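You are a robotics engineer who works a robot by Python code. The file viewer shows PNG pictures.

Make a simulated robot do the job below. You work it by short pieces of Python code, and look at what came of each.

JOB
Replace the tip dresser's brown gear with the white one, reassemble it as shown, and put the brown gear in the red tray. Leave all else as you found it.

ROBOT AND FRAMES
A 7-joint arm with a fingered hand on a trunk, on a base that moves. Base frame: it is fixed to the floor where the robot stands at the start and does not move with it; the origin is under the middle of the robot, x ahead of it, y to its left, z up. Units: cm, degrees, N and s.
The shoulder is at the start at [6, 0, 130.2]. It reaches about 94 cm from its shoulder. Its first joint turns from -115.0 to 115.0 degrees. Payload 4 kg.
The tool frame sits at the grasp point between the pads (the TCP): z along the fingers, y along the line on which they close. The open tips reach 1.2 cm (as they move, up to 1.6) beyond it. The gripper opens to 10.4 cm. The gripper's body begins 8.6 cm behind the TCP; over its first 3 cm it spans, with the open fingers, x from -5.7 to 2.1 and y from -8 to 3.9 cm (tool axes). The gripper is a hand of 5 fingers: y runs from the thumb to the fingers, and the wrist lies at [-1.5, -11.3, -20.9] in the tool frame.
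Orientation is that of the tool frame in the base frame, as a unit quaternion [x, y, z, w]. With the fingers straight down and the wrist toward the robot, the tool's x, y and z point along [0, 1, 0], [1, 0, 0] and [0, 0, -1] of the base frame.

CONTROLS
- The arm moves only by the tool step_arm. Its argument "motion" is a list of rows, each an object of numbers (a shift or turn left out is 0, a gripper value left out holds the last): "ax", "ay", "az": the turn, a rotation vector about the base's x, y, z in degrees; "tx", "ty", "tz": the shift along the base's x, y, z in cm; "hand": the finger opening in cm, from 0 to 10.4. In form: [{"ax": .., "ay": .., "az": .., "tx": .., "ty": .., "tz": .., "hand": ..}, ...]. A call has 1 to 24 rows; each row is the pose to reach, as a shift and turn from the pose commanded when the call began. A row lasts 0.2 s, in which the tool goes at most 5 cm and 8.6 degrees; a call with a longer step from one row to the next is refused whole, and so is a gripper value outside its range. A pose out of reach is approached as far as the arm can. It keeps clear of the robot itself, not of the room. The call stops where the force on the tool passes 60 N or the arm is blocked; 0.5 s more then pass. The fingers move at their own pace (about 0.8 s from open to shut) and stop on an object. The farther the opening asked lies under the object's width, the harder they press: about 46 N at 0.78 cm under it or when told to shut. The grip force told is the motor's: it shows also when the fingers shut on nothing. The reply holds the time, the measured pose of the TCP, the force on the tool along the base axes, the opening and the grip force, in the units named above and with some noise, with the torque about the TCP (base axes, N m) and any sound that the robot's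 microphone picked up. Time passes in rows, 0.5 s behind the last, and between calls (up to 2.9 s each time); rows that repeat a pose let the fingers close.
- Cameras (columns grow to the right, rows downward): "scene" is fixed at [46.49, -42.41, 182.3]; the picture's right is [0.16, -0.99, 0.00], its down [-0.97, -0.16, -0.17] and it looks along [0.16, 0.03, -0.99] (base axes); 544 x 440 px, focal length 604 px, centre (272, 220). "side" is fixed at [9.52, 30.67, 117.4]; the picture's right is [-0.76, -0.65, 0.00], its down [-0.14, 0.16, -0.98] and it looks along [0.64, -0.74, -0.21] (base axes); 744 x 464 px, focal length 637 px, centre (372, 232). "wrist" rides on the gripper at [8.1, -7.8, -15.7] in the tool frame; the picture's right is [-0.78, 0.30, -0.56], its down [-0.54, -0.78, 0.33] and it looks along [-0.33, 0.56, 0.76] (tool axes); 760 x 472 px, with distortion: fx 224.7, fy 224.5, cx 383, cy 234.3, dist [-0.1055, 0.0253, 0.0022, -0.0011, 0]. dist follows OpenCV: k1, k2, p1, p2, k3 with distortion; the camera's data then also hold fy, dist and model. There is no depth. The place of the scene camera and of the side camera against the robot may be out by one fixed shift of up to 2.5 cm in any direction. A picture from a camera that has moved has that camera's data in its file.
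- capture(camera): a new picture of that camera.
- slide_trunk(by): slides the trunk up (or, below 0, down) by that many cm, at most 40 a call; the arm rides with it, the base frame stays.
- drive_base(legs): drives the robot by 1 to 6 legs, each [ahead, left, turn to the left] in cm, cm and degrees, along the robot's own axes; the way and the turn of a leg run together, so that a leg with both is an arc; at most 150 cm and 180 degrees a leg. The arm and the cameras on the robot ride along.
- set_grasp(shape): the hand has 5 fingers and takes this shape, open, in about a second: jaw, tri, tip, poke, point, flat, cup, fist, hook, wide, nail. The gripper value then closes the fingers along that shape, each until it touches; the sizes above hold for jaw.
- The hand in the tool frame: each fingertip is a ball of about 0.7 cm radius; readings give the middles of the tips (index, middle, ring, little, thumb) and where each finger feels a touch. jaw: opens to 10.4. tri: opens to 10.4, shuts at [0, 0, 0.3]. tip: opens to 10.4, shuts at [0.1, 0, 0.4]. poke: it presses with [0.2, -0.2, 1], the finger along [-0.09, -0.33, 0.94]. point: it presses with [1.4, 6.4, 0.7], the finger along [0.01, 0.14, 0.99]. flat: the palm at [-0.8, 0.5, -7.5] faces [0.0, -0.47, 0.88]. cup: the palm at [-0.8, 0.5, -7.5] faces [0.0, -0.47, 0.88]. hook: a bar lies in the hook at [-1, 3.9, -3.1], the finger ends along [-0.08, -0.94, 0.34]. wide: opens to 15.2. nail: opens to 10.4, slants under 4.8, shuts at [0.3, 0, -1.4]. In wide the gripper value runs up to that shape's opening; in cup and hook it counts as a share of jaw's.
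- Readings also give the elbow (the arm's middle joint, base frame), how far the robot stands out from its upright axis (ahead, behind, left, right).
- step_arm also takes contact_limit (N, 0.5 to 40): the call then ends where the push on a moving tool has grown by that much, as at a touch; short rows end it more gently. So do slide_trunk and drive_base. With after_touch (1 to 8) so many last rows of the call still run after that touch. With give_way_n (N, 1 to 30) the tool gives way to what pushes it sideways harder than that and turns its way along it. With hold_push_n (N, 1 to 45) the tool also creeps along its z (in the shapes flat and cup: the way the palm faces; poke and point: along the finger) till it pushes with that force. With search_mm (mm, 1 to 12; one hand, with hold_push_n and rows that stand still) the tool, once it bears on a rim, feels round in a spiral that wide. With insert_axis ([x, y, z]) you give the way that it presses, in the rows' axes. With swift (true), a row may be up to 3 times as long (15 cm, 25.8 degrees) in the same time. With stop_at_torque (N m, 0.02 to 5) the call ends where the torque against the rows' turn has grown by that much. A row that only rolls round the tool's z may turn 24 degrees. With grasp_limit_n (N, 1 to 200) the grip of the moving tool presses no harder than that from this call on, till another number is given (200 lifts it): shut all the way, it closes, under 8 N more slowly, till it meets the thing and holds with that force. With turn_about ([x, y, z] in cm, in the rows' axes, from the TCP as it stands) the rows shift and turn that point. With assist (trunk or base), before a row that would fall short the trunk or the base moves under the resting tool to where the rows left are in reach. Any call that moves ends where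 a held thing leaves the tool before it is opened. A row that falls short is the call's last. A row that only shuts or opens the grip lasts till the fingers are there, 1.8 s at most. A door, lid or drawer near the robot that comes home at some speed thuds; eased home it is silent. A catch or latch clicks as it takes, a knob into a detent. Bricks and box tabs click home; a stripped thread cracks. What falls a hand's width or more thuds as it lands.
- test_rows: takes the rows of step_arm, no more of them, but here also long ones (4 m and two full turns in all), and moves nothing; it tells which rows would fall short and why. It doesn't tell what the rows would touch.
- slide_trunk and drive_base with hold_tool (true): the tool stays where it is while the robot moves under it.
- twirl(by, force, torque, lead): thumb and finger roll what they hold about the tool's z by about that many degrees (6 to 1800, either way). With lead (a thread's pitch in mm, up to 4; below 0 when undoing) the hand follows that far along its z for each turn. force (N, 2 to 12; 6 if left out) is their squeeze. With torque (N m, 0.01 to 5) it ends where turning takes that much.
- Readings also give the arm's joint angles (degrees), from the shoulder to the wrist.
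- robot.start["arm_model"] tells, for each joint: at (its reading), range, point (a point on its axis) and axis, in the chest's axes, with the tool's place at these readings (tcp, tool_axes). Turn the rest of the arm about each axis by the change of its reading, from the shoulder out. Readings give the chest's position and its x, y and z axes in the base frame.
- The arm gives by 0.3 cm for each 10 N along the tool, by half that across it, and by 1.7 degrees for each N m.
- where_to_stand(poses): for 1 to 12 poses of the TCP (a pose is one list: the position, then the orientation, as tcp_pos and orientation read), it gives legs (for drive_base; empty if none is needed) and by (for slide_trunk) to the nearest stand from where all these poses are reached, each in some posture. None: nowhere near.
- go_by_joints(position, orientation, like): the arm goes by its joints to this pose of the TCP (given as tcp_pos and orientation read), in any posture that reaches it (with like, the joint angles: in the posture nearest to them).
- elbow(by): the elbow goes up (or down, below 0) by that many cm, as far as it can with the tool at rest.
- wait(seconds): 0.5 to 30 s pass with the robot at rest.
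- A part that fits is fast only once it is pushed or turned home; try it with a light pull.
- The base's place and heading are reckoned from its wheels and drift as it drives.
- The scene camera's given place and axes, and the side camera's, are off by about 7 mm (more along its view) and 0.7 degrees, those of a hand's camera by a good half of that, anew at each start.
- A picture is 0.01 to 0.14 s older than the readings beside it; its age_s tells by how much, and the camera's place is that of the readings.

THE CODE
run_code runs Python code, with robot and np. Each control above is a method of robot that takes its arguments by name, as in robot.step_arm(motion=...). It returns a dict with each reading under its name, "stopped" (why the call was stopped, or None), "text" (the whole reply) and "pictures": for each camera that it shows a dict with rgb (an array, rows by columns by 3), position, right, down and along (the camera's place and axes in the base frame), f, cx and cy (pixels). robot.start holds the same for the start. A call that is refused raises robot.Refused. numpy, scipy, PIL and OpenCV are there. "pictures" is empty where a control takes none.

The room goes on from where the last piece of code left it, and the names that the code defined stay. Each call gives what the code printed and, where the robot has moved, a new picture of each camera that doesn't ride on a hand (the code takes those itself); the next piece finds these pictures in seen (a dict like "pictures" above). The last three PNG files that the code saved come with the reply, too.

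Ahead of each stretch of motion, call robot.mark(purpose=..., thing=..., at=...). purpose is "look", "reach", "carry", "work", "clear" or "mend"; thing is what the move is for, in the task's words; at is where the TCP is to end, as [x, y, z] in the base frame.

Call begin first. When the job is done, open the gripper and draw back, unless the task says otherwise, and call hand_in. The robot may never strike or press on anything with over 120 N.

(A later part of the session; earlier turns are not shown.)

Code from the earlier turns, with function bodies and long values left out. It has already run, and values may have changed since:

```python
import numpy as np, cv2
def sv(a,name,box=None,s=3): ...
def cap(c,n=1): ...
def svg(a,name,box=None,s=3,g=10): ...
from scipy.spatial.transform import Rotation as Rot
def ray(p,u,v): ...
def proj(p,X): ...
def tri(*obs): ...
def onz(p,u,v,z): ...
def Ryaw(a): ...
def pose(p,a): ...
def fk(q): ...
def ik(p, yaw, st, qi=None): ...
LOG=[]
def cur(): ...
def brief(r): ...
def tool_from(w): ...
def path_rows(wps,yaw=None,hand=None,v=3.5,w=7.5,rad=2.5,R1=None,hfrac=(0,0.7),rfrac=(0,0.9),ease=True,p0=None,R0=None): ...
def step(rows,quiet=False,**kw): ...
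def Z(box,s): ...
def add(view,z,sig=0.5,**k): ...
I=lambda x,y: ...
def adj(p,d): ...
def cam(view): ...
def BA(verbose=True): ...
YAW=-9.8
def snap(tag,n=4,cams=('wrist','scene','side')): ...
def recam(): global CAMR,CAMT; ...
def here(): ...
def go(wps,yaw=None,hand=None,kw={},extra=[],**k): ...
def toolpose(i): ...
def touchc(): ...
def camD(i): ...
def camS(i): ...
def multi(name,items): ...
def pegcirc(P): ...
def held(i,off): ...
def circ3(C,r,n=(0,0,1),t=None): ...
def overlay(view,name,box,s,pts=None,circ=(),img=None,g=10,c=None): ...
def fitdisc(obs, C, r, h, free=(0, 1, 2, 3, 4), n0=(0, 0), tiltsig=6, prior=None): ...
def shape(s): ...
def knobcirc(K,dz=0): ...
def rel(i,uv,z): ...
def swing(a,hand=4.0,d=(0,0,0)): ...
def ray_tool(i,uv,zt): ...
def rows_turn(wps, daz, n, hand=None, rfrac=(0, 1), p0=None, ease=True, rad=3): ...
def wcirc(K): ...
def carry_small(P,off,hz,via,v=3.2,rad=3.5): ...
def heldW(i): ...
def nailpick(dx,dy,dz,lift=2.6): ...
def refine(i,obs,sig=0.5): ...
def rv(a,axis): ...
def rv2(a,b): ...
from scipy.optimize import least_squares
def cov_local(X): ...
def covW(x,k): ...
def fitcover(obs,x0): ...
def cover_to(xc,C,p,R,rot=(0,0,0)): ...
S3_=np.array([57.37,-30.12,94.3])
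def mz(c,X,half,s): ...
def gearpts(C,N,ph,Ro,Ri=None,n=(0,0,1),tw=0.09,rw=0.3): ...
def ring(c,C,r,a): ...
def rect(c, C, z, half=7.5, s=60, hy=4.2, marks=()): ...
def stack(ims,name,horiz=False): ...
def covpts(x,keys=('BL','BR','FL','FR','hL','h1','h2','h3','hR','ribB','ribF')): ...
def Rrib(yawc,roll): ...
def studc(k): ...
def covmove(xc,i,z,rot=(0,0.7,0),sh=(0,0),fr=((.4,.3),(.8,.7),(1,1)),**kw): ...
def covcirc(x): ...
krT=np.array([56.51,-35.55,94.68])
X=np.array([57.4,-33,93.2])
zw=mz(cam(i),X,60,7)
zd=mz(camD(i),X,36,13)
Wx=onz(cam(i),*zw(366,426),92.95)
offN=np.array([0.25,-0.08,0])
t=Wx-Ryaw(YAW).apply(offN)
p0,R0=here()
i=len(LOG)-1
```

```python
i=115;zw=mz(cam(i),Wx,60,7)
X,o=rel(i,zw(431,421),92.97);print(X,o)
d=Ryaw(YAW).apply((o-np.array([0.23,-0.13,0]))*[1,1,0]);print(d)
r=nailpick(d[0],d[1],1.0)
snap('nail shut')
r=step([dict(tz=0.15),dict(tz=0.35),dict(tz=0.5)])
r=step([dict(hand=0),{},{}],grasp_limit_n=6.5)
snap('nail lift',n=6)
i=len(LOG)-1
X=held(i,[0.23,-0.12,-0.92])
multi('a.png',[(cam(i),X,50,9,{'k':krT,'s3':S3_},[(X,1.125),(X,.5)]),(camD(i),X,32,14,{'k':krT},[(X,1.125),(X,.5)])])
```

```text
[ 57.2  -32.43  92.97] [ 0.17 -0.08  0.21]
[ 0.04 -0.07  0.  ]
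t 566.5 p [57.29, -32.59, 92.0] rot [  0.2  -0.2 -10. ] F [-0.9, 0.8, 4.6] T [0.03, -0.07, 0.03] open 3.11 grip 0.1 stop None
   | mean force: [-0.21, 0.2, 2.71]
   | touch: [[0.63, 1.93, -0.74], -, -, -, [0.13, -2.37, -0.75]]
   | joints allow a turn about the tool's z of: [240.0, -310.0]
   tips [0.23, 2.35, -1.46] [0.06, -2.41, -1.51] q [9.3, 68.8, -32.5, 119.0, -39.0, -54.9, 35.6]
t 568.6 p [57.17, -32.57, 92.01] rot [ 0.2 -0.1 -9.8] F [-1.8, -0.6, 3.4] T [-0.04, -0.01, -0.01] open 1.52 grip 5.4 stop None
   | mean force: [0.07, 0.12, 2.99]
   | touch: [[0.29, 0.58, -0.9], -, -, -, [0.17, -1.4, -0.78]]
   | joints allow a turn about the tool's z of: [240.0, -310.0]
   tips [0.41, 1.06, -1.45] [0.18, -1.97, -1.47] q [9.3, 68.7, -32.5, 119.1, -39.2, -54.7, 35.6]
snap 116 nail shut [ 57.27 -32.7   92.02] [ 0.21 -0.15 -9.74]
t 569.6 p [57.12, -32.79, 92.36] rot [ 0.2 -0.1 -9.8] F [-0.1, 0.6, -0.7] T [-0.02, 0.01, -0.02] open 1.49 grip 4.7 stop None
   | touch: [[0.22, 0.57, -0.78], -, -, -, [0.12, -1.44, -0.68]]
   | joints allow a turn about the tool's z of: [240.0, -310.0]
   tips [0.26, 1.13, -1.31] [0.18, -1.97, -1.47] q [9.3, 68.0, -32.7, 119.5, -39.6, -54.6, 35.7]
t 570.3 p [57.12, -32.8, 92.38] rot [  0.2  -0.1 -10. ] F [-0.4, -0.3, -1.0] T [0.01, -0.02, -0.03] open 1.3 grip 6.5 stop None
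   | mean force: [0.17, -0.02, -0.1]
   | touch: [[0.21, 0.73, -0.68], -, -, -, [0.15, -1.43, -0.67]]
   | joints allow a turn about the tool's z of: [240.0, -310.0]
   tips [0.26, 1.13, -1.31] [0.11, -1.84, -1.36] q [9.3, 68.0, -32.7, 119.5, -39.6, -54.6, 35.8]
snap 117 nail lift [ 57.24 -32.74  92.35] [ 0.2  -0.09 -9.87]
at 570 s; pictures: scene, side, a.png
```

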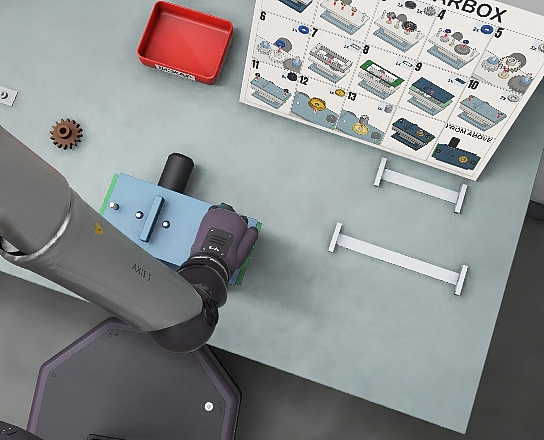

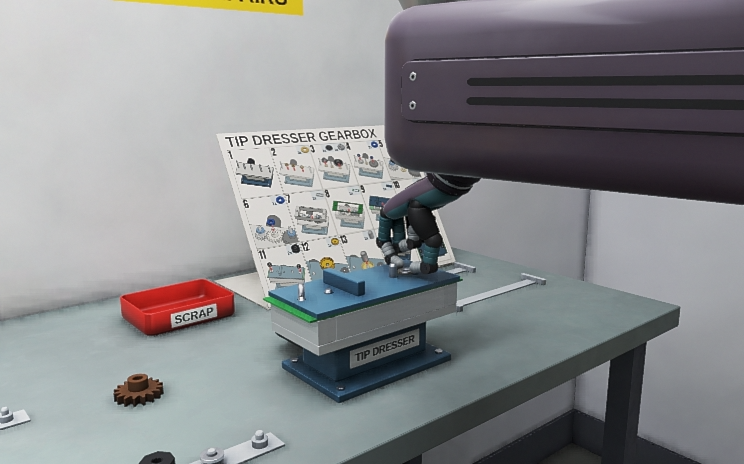

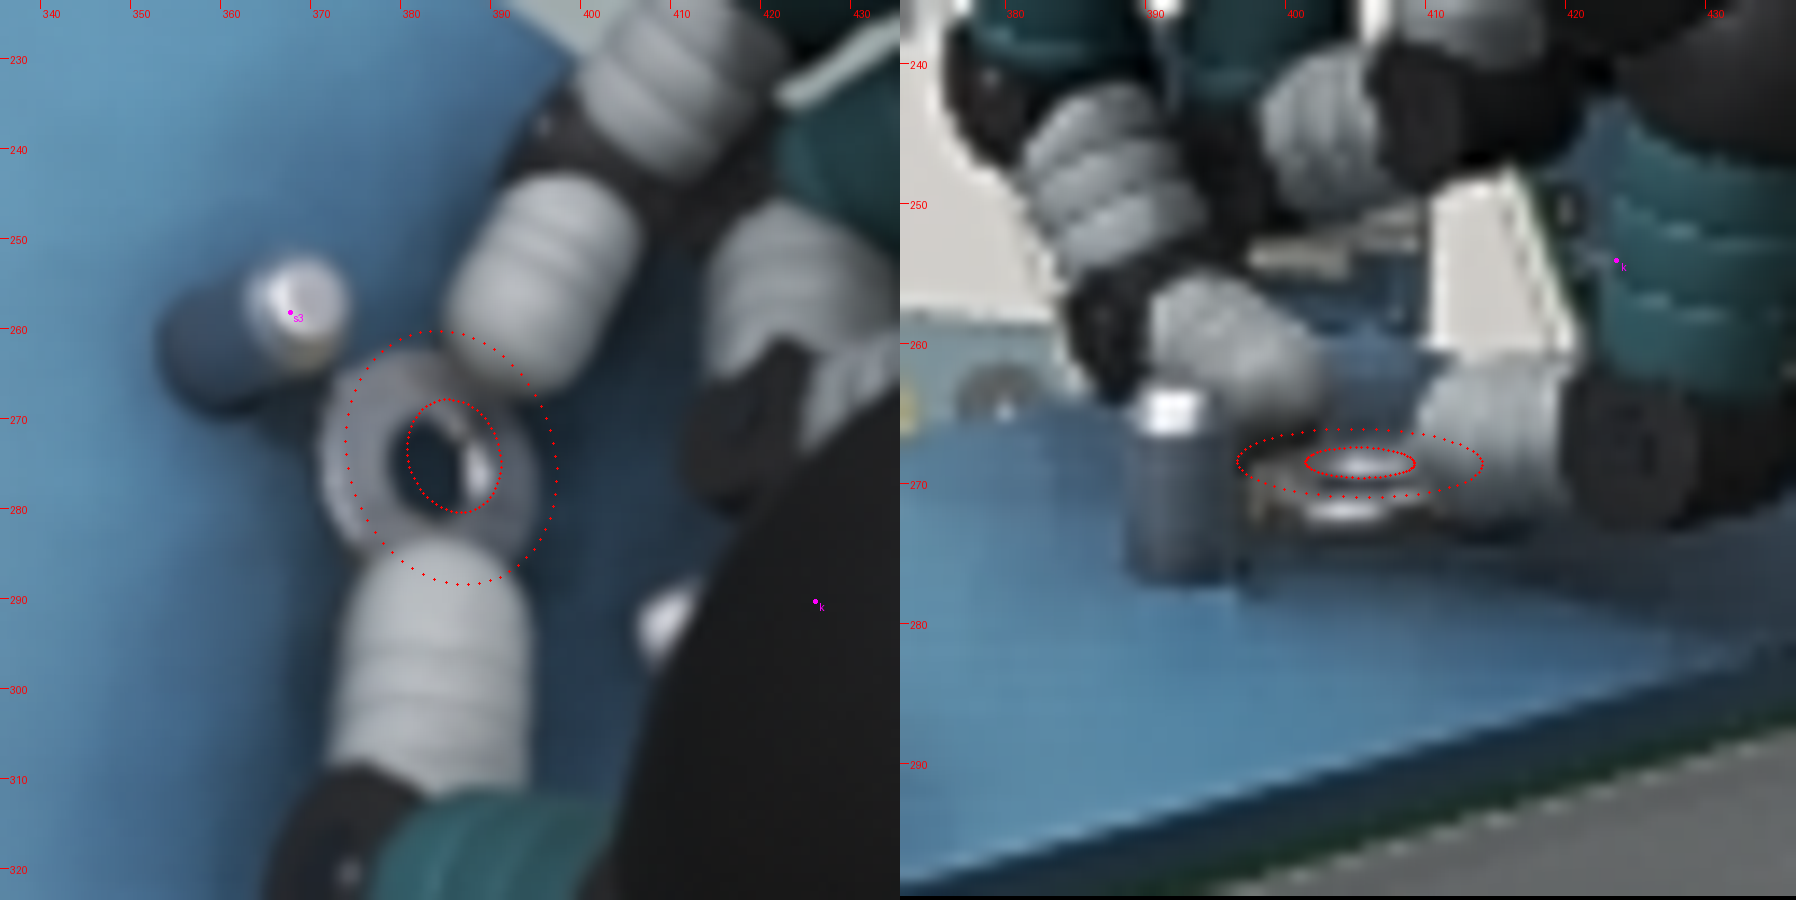

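```python
i=117;X=held(i,[0.23,-0.12,-0.92]);zw=mz(cam(i),X,50,9);zd=mz(camD(i),X,32,14)
Xs,e=tri((cam(i),*zw(440,462)),(camD(i),*zd(455,472)));p,R=toolpose(i);o=R.inv().apply(Xs-p);print(Xs,e,o)
offA=ray_tool(i,zw(440,462),-0.8);print(offA)
robot.mark(purpose='carry',thing='washer onto the right stud',at=[56.7,-35.8,92.3])
t=krT-Ryaw(YAW).apply(offA*[1,1,0]);t[2]=94.68+0.4+0.28-0.8
p0,R0=here()
r=go([p0+[0,0,2.5],t+[0,0,0.2],t],YAW,rad=0.8,v=0.9)
snap('washer1 over KR b',n=8)
i=len(LOG)-1
X=held(i,offA);print(X)
multi('a.png',[(cam(i),X,32,15,{'k':krT,'s3':S3_},[(X,1.125),(X,.5),(krT,.4),(krT-[0,0,2.01],.4)]),(camD(i),X-[0,0,1],24,19,{'k':krT},[(X,1.125),(X,.5),(krT,.4)])])
```

```text
[ 57.09 -32.36  93.23] [0.02 0.02] [ 0.35 -0.21 -0.88]
[ 0.29 -0.19 -0.8 ]
t 572.3 p [56.57, -35.73, 94.59] rot [ -0.2   0.3 -10. ] F [0.5, 0.2, 0.1] T [0.02, 0.0, 0.01] open 1.29 grip 6.9 stop None
   | touch: [[0.36, 0.68, -0.7], -, -, -, [0.09, -1.37, -0.73]]
   | joints allow a turn about the tool's z of: [240.0, -310.0]
   tips [0.26, 1.13, -1.31] [0.11, -1.84, -1.36] q [12.8, 64.6, -35.2, 118.5, -47.0, -53.4, 38.2]
snap 118 washer1 over KR b [ 56.7  -35.8   94.57] [-0.21  0.38 -9.91]
[ 56.56 -35.48  95.37]
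at 572 s; pictures: scene, side, a.png
```

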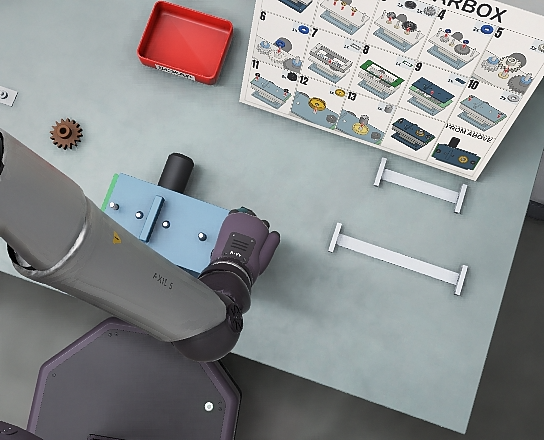

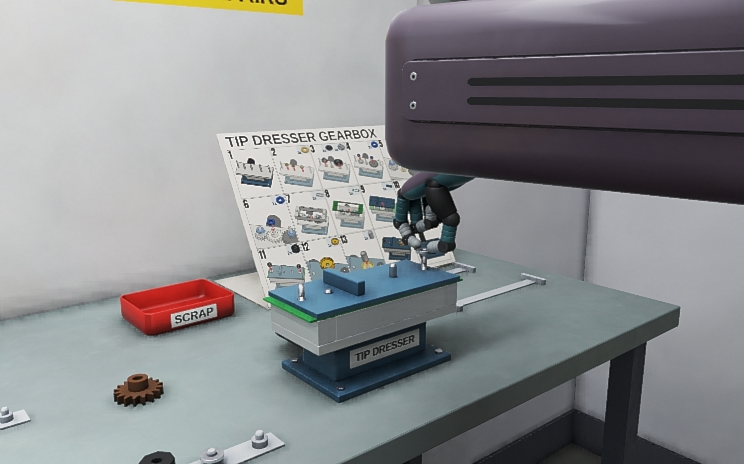

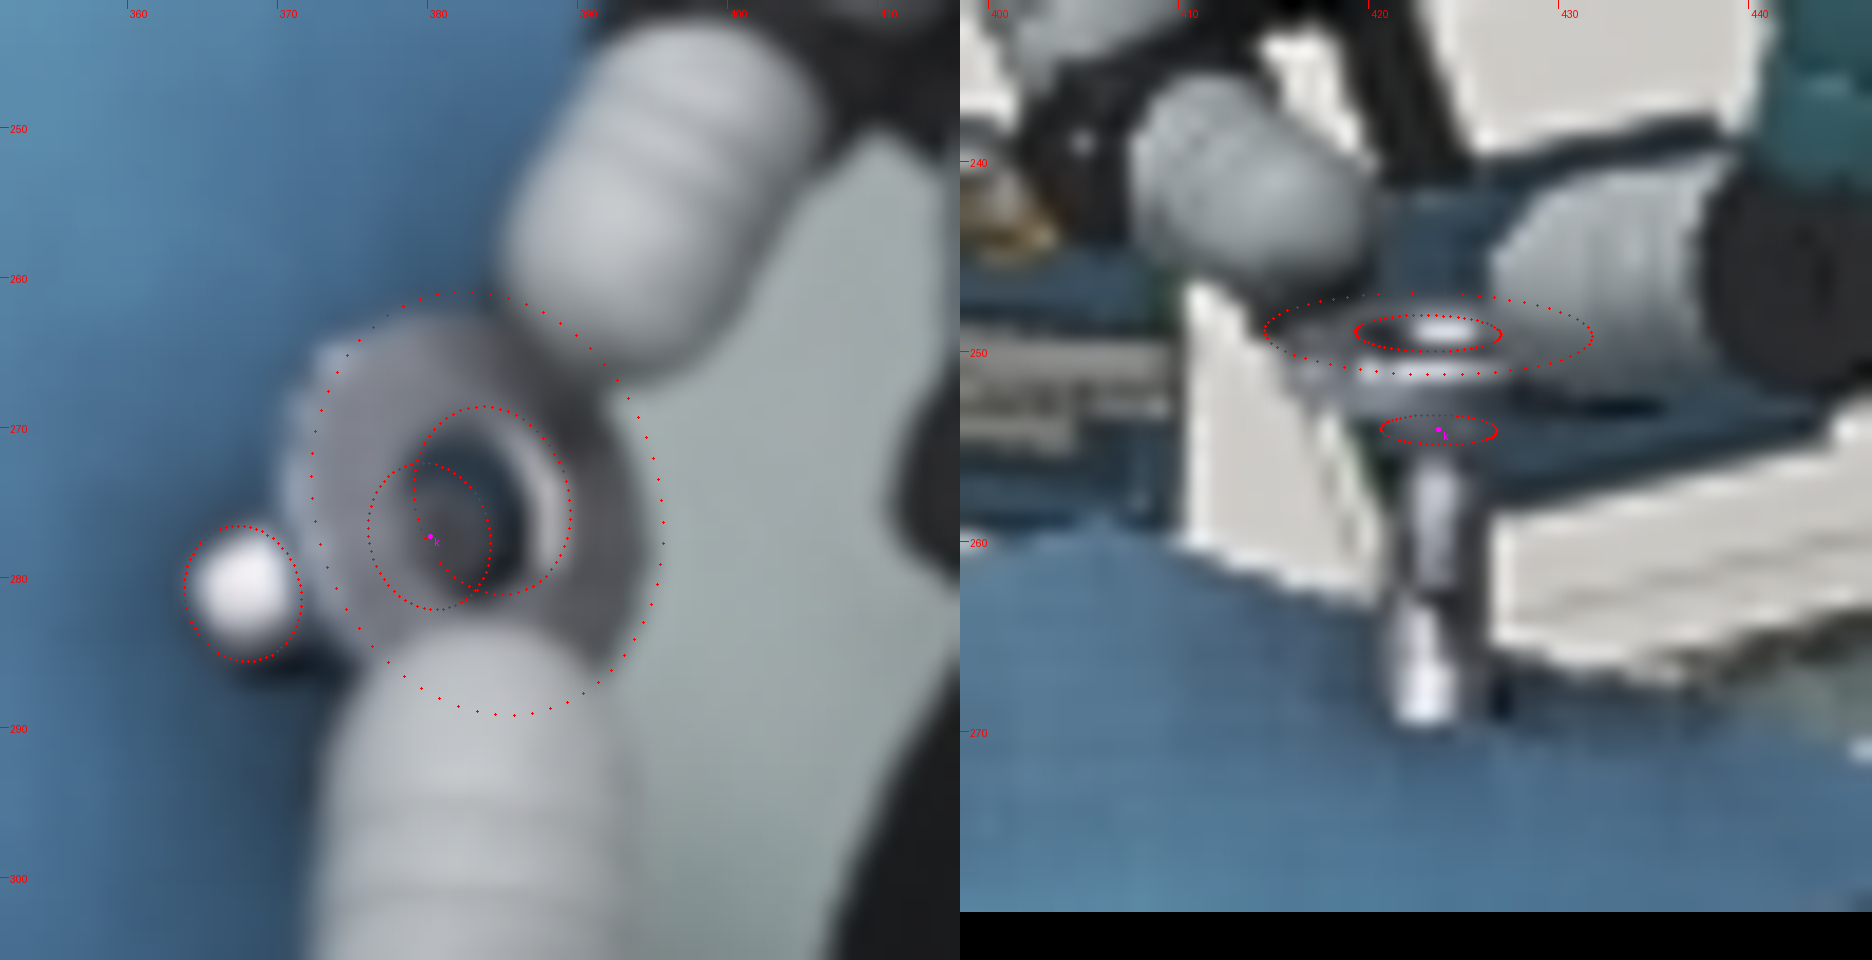

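```python
i=118;X=held(i,offA);zw=mz(cam(i),X,32,15);zd=mz(camD(i),X-[0,0,1],24,19)
Xs,e=tri((cam(i),*zw(485,507)),(camD(i),*zd(474,337)));print(Xs,e)
Xk,e=tri((cam(i),*zw(430,537)),(camD(i),*zd(477,430)));print(Xk,e, Xk-Xs)
ow=[zw(*p) for p in [(430,313),(365,335),(325,390),(308,470),(318,560),(345,630),(645,530),(635,620),(620,440)]]
for z in (95.25,95.3,95.35,95.4):
    x,n=fitdisc([(cam(i),0,ow)],[Xs[0],Xs[1],z],1.1,0.28,free=(0,1,5));print(z,x[:2]-Xk[:2], onz(cam(i),*zw(485,507),z)[:2]-Xk[:2])
```

```text
[ 56.51 -35.45  95.36] [0.01 0.01]
[ 56.51 -35.54  94.68] [0.01 0.01] [ 0.   -0.09 -0.68]
fit [ 56.53 -35.49  95.25   0.     0.     1.09   0.28] rms px 0.21198264826395602
95.25 [0.02 0.06] [0.05 0.03]
fit [ 56.51 -35.46  95.3    0.     0.     1.09   0.28] rms px 0.21198264826394225
95.3 [0.   0.09] [0.03 0.06]
fit [ 56.49 -35.43  95.35   0.     0.     1.09   0.28] rms px 0.2119826482639323
95.35 [-0.02  0.12] [0.01 0.09]
fit [ 56.47 -35.4   95.4    0.     0.     1.08   0.28] rms px 0.21198264826394203
95.4 [-0.04  0.15] [-0.01  0.12]
at 572 s; pictures: none, as the robot has not moved
```

```python
r=step([dict(ty=-0.07,tz=-0.12),dict(ty=-0.07,tz=-0.3)])
snap('washer1 over KR c',n=8)
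i=len(LOG)-1
X=held(i,offA);print(X)
multi('a.png',[(cam(i),X,32,15,{'k':krT},[(krT,.4),(krT-[0,0,2.01],.4)]),(camD(i),X-[0,0,1],24,19,{'k':krT},[(krT,.4)])])
```

```text
t 573.1 p [56.77, -35.8, 94.27] rot [ -0.2   0.2 -10. ] F [-0.3, -0.2, -1.1] T [0.0, 0.01, 0.02] open 1.29 grip 6.3 stop None
   | touch: [[0.21, 0.75, -0.71], -, -, -, [0.14, -1.34, -0.76]]
   | joints allow a turn about the tool's z of: [240.0, -310.0]
   tips [0.26, 1.13, -1.31] [0.11, -1.84, -1.36] q [13.2, 65.2, -35.1, 117.9, -46.9, -53.6, 38.1]
snap 119 washer1 over KR c [ 56.93 -36.    94.28] [-0.26  0.17 -9.91]
[ 56.8  -35.68  95.07]
at 573 s; pictures: scene, side, a.png
```

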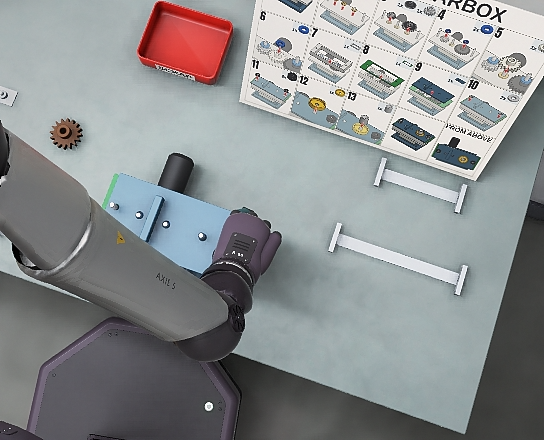

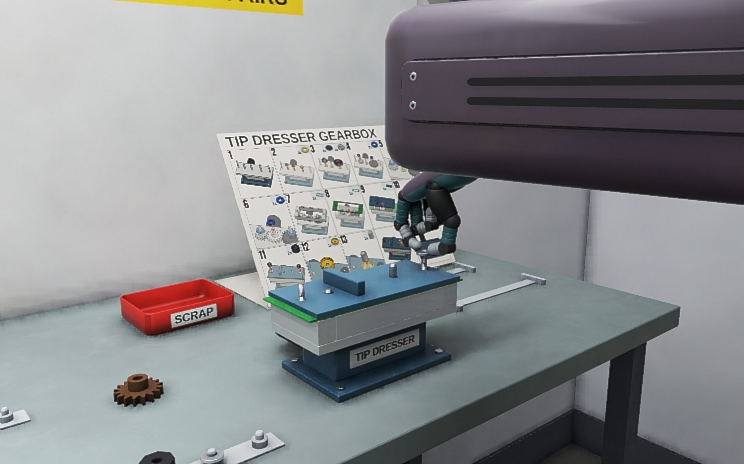

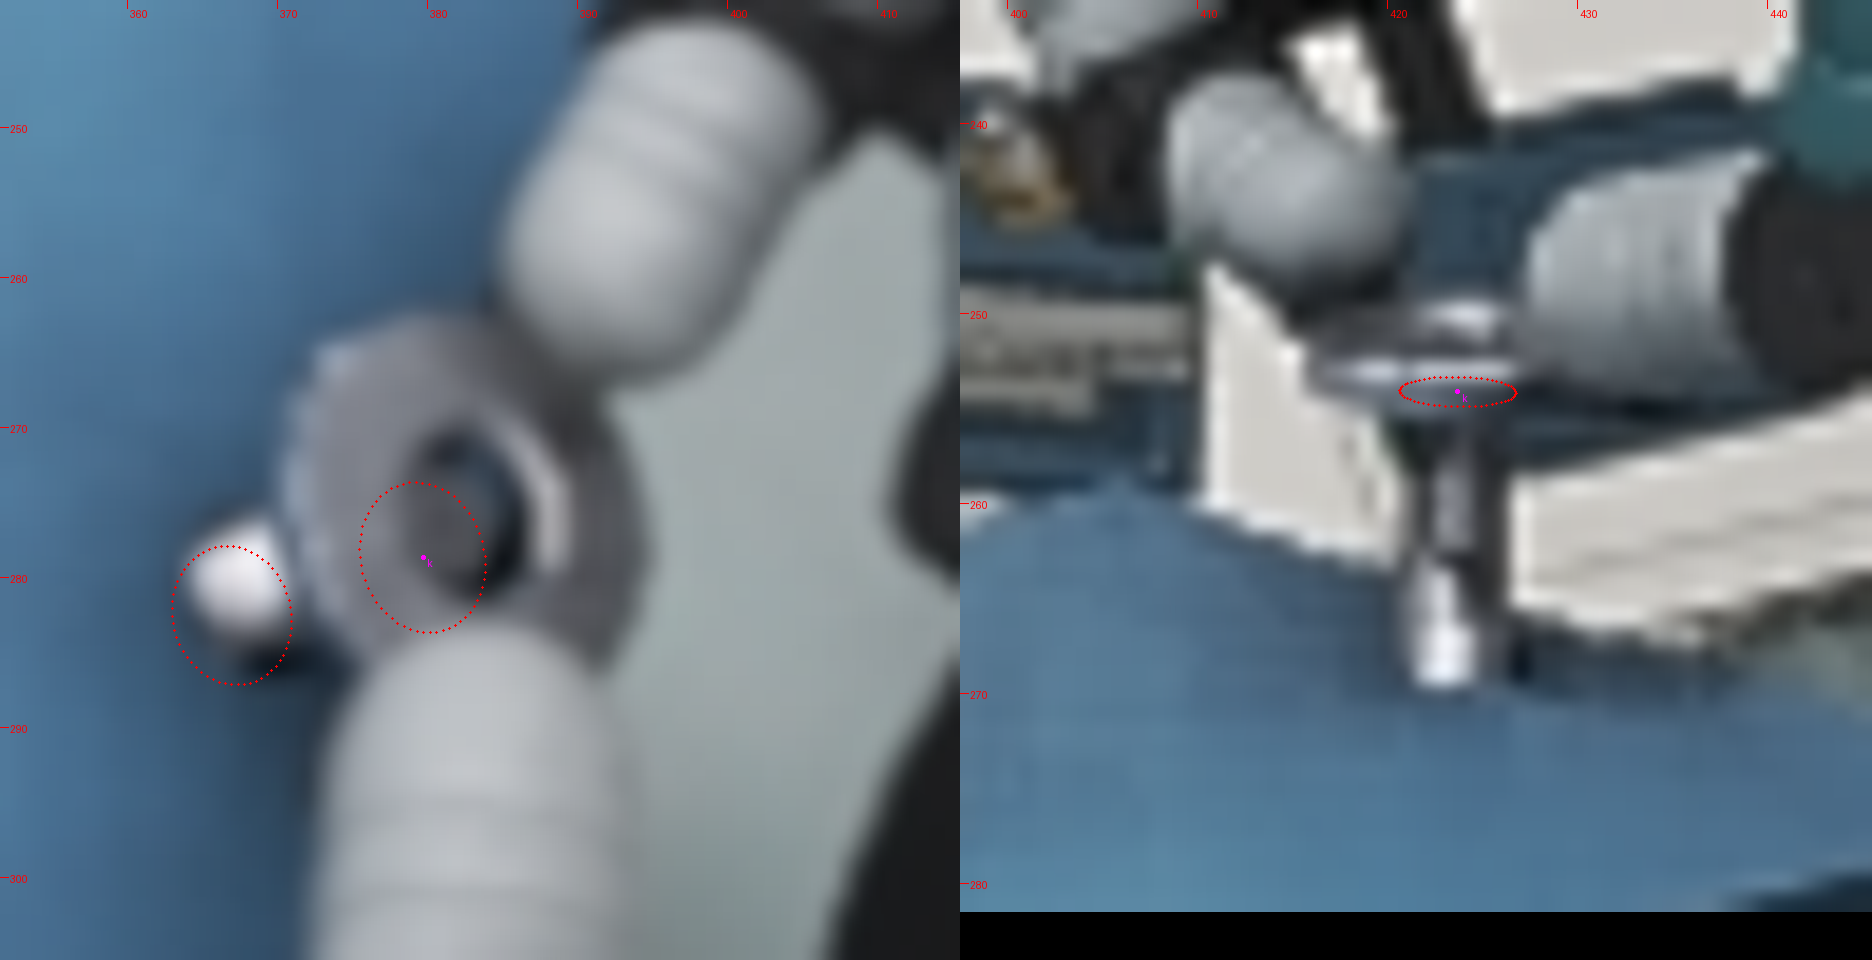

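```python
from scipy.ndimage import shift as ndshift
def reg(i,j,box):
    # sub-pixel shift of a wrist patch between two snaps
    a=LOG[i]['wrist']['rgb'].astype(np.float32).mean(2);b=LOG[j]['wrist']['rgb'].astype(np.float32).mean(2)
    x0,y0,x1,y1=box;A=a[y0:y1,x0:x1];best=None
    def f(s): 
        Bm=ndshift(b[y0-12:y1+12,x0-12:x1+12],(-s[1],-s[0]),order=3)[12:-12,12:-12];return ((Bm-Bm.mean())/Bm.std()-(A-A.mean())/A.std()).ravel()
    return least_squares(f,[0,0],diff_step=None,x_scale=1,method='lm').x
i=119;X=held(i,offA);zw=mz(cam(i),X,32,15);zd=mz(camD(i),X-[0,0,1],24,19)
Xs,e=tri((cam(i),*zw(486,507)),(camD(i),*zd(500,324)));print('washer',Xs,e)
for z in (95.0,95.05,95.1): print(z,'stud top - washer',(onz(cam(i),*zw(440,535),94.68)-onz(cam(i),*zw(486,507),z)).round(2),'foot',(onz(cam(i),*zw(240,589),92.67)-onz(cam(i),*zw(486,507),z)).round(2))
svg(LOG[119]['wrist']['rgb'],'a.png',(300,220,420,320),8,10)
svg(LOG[118]['wrist']['rgb'],'b.png',(300,220,420,320),8,10)
```

```text
washer [ 56.68 -35.66  95.11] [0.07 0.07]
95.0 stud top - washer [-0.12  0.06 -0.32] foot [-0.1   0.12 -2.33]
95.05 stud top - washer [-0.1   0.03 -0.37] foot [-0.08  0.09 -2.38]
95.1 stud top - washer [-0.08 -0.   -0.42] foot [-0.06  0.06 -2.43]
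at 573 s; pictures: a.png, b.png
```

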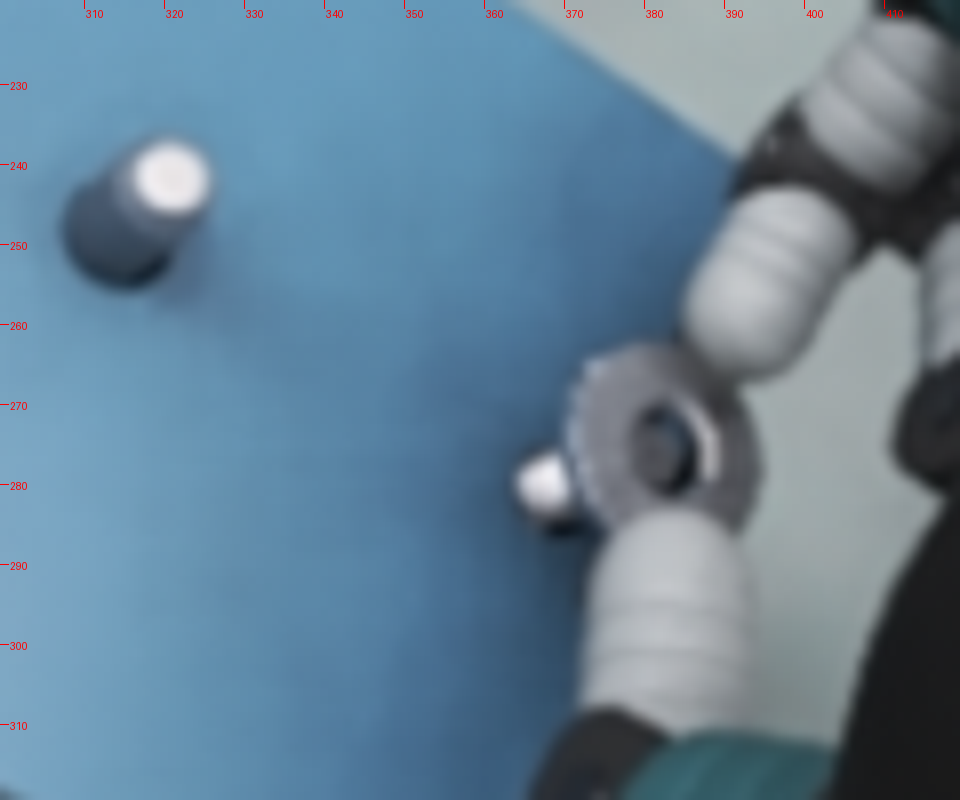

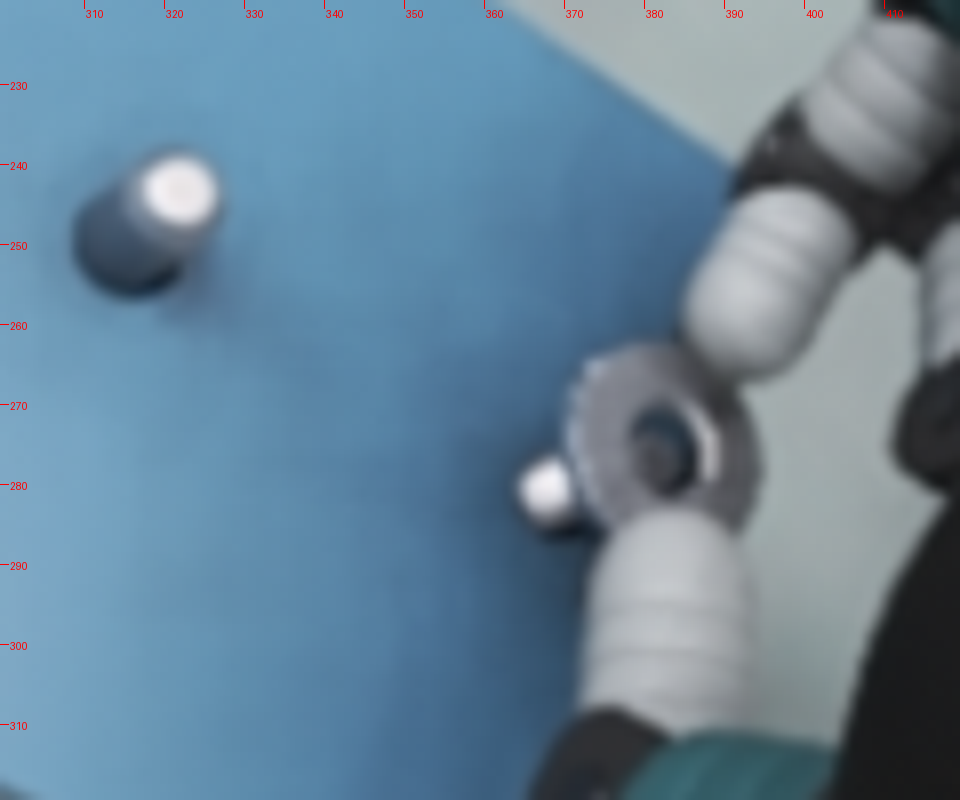

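```python
r=step([dict(tx=-0.06,ty=0.04),dict(tx=-0.06,ty=0.04,tz=-0.12),dict(tx=-0.06,ty=0.04,tz=-0.27)])
snap('washer1 over KR d',n=8)
i=len(LOG)-1
X=held(i,offA);print(X)
multi('a.png',[(cam(i),X,32,15,{'k':krT},[]),(camD(i),X-[0,0,1],24,19,{'k':krT},[(krT,.4)])])
```

```text
t 574.2 p [56.6, -35.88, 94.2] rot [ -0.2   0.2 -10. ] F [0.5, -1.2, 1.0] T [0.01, 0.02, 0.02] open 1.19 grip 6.5 stop None
   | touch: [[0.19, 0.65, -0.67], -, -, -, [0.1, -1.42, -0.69]]
   | joints allow a turn about the tool's z of: [240.0, -310.0]
   tips [0.47, 1.17, -1.31] [0.26, -1.88, -1.29] q [13.2, 65.4, -34.9, 118.1, -46.4, -53.8, 37.7]
snap 120 washer1 over KR d [ 56.66 -35.83  94.12] [-0.23  0.14 -9.78]
[ 56.53 -35.51  94.92]
at 574 s; pictures: scene, side, a.png
```

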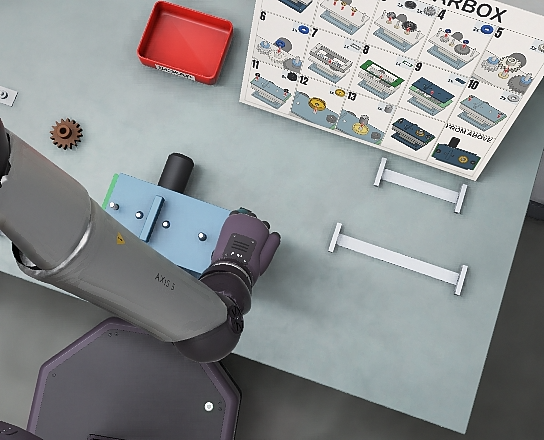

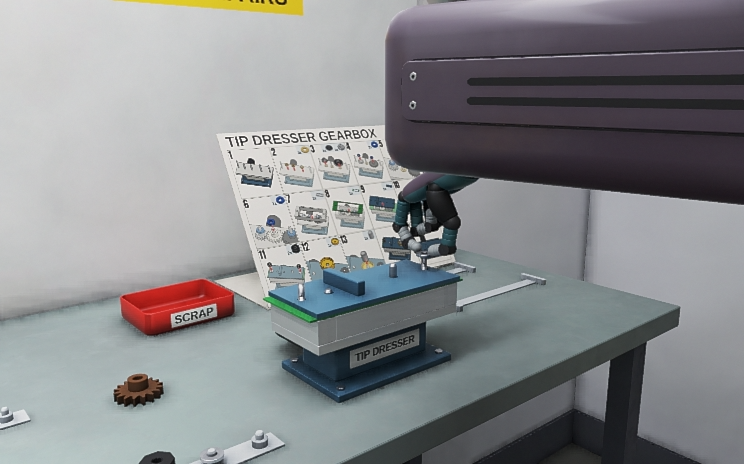

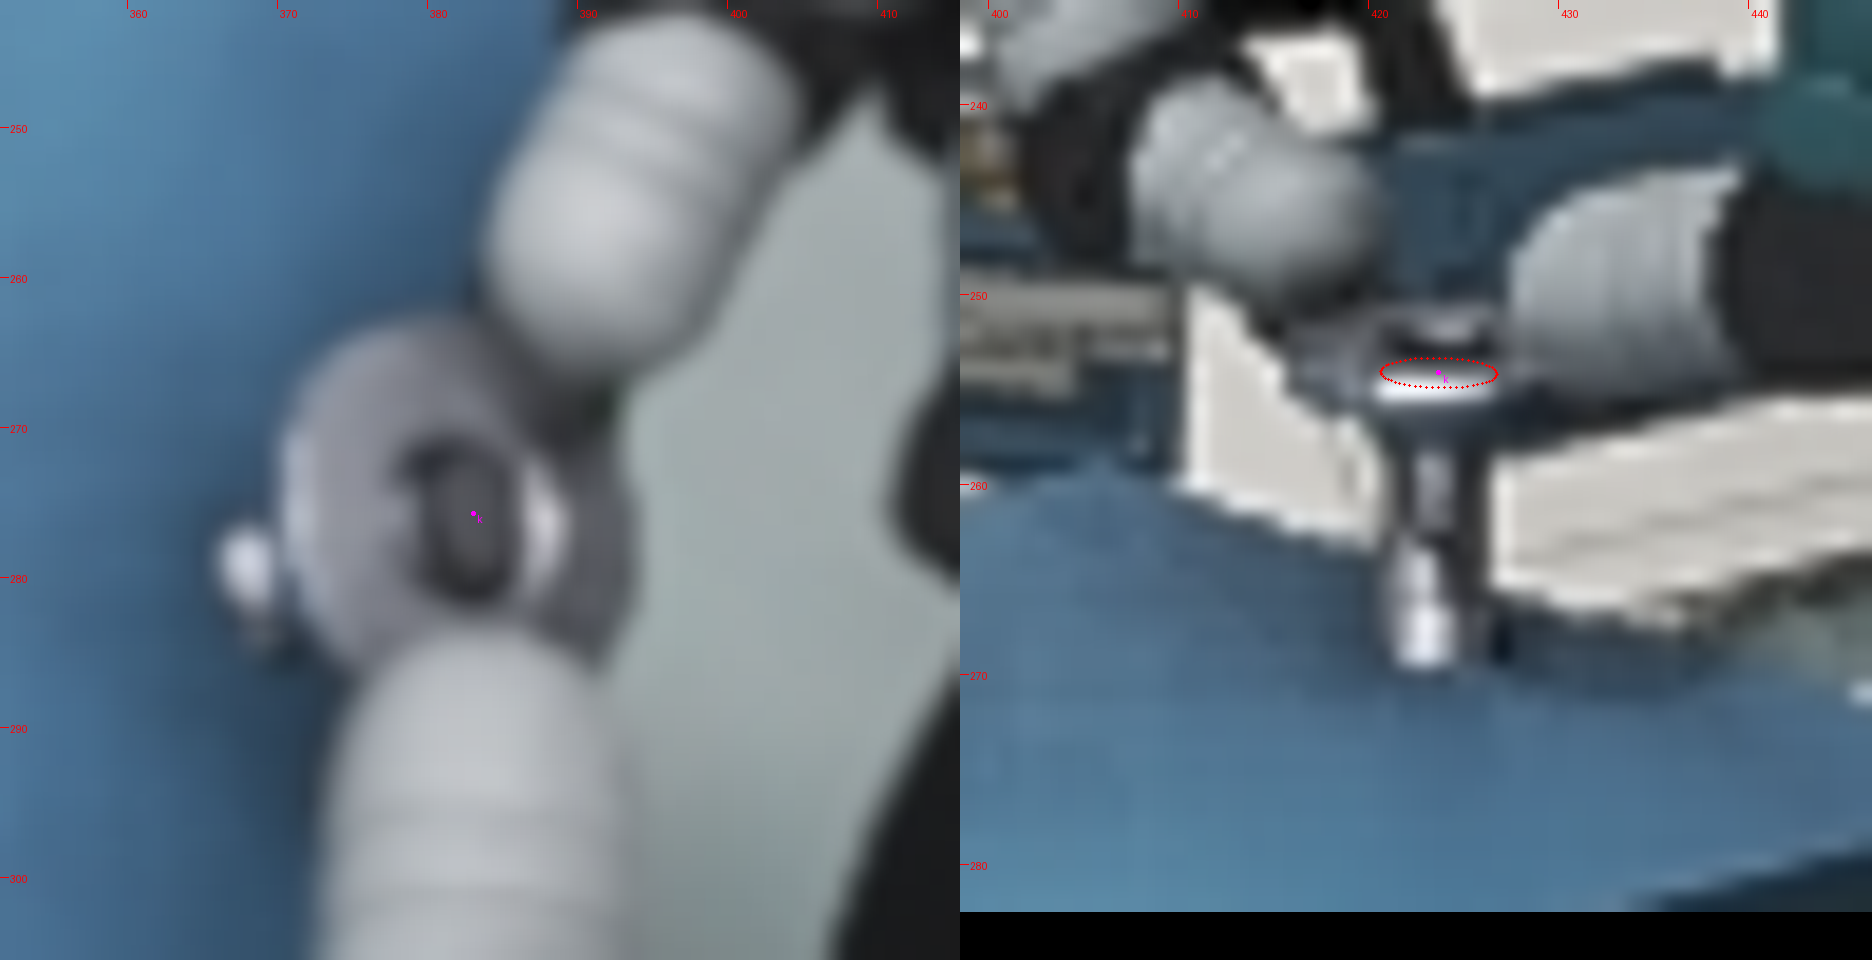

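```python
r=step([dict(tz=-0.12),dict(tz=-0.28)])
snap('washer1 over KR e',n=8)
i=len(LOG)-1
X=held(i,offA);print(X)
multi('a.png',[(cam(i),X,32,15,{'k':krT},[]),(camD(i),X-[0,0,1],24,19,{'k':krT},[(krT,.4)])])
```

```text
t 574.9 p [56.63, -35.89, 94.05] rot [-0.2  0.1 -9.8] F [0.2, 0.6, 6.3] T [0.02, -0.02, -0.05] open 1.27 grip 7.0 stop None
   | touch: [[0.34, 0.58, -0.77], -, -, -, [0.07, -1.52, -0.58]]
   | joints allow a turn about the tool's z of: [240.0, -310.0]
   tips [0.47, 1.17, -1.31] [0.26, -1.88, -1.29] q [13.3, 65.6, -34.8, 117.9, -46.3, -53.9, 37.7]
snap 121 washer1 over KR e [ 56.68 -35.9   94.09] [-0.28  0.16 -9.92]
[ 56.55 -35.58  94.89]
at 575 s; pictures: scene, side, a.png
```

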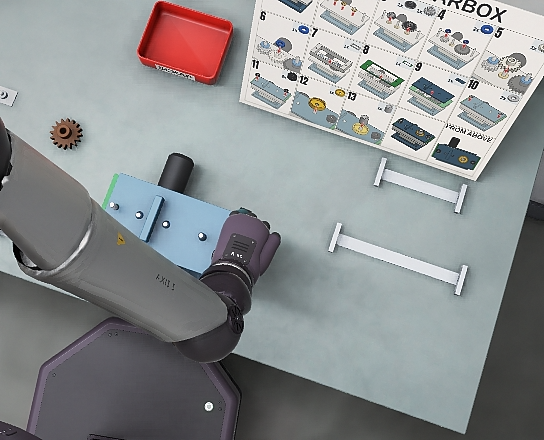

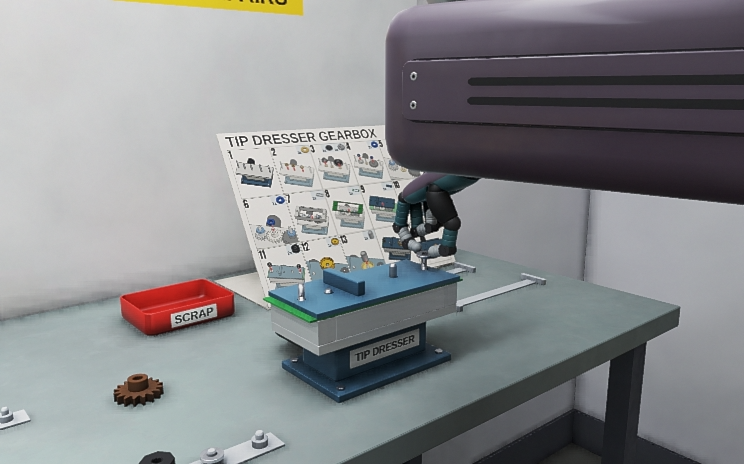

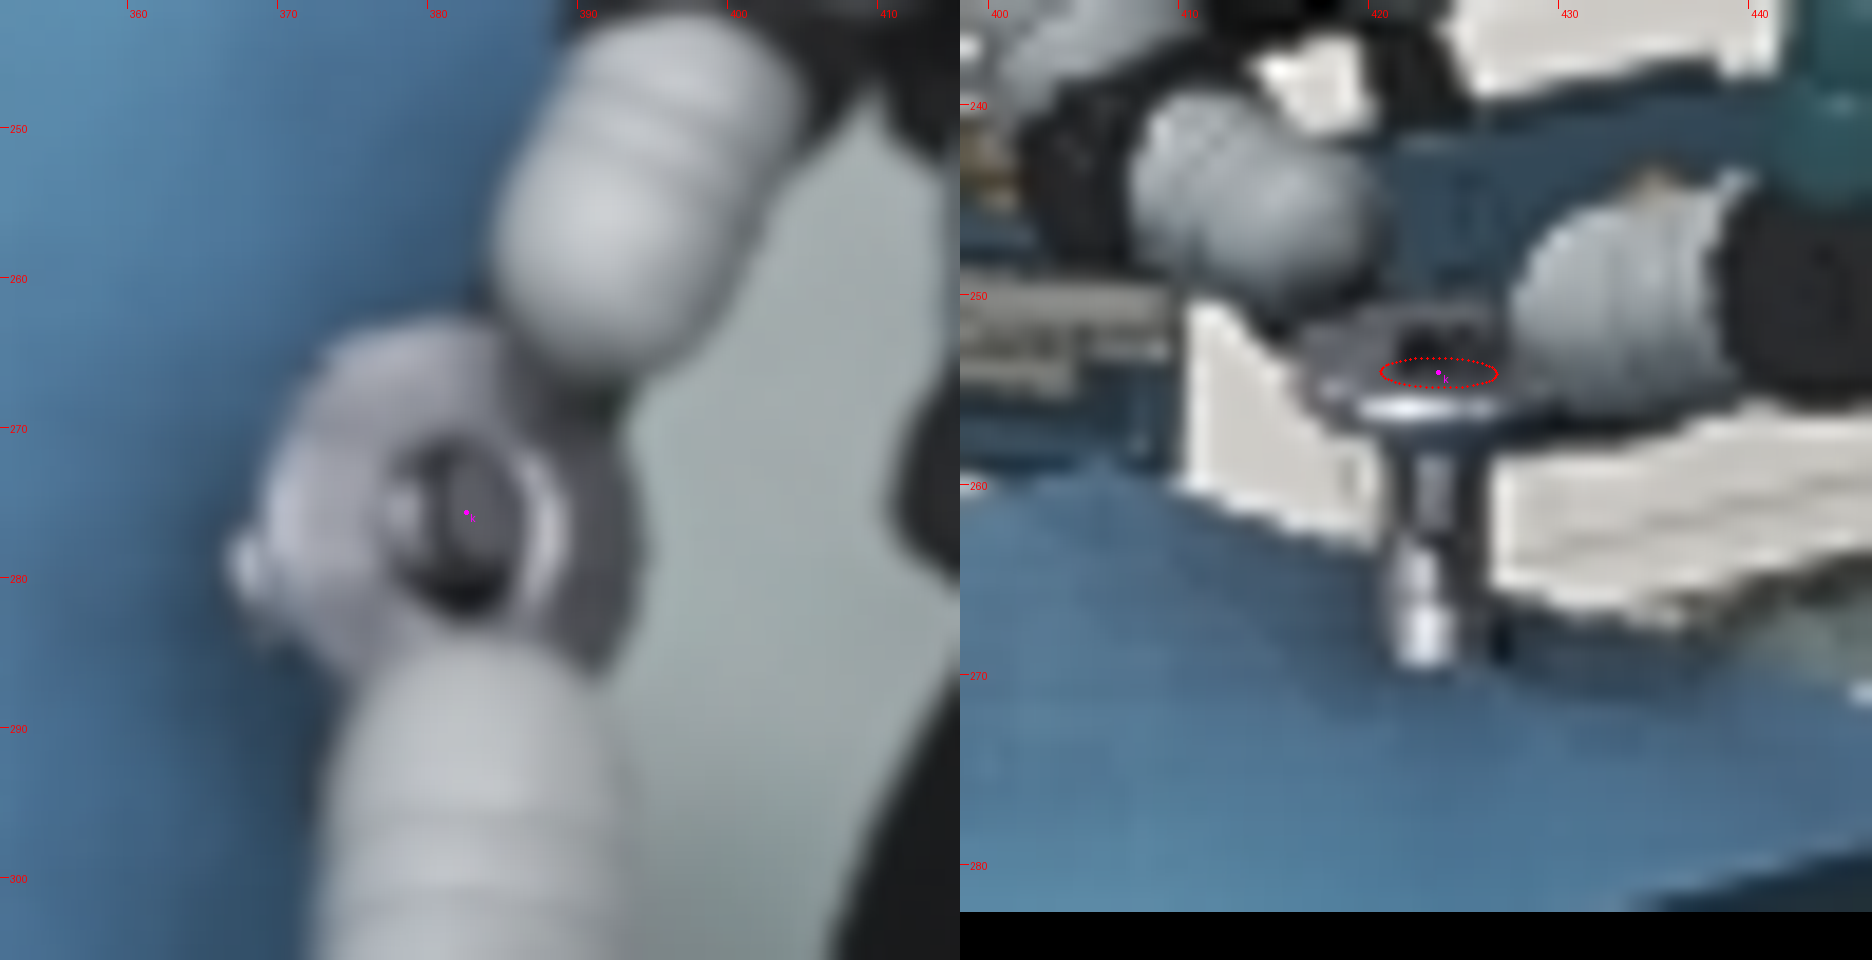

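```python
r=step([dict(tz=0.1),dict(tz=0.12,tx=0.03,ty=-0.035),dict(tz=0.12,tx=0.07,ty=-0.075),dict(tz=0.08,tx=0.07,ty=-0.075),dict(tz=0.08,tx=0.07,ty=-0.075),dict(tz=0.08,tx=0.07,ty=-0.075)])
snap('washer1 over KR f',n=8)
i=len(LOG)-1
X=held(i,offA);print(X)
multi('a.png',[(cam(i),X,32,15,{'k':krT},[]),(camD(i),X-[0,0,1],24,19,{'k':krT},[(krT,.4)])])
```

```text
t 576.2 p [56.66, -35.74, 93.99] rot [-0.2  0.1 -9.8] F [0.0, 1.0, 4.3] T [0.03, 0.04, 0.03] open 1.18 grip 6.6 stop None
   | mean force: [-0.45, 0.87, 4.69]
   | touch: [[0.06, 0.44, -0.77], -, -, -, [0.12, -1.51, -0.58]]
   | joints allow a turn about the tool's z of: [240.0, -310.0]
   tips [0.3, 1.01, -1.35] [0.26, -1.88, -1.29] q [13.2, 65.6, -34.8, 117.8, -46.3, -53.7, 37.7]
snap 122 washer1 over KR f [ 56.78 -35.82  93.99] [-0.25  0.17 -9.83]
[ 56.64 -35.5   94.79]
at 576 s; pictures: scene, side, a.png
```

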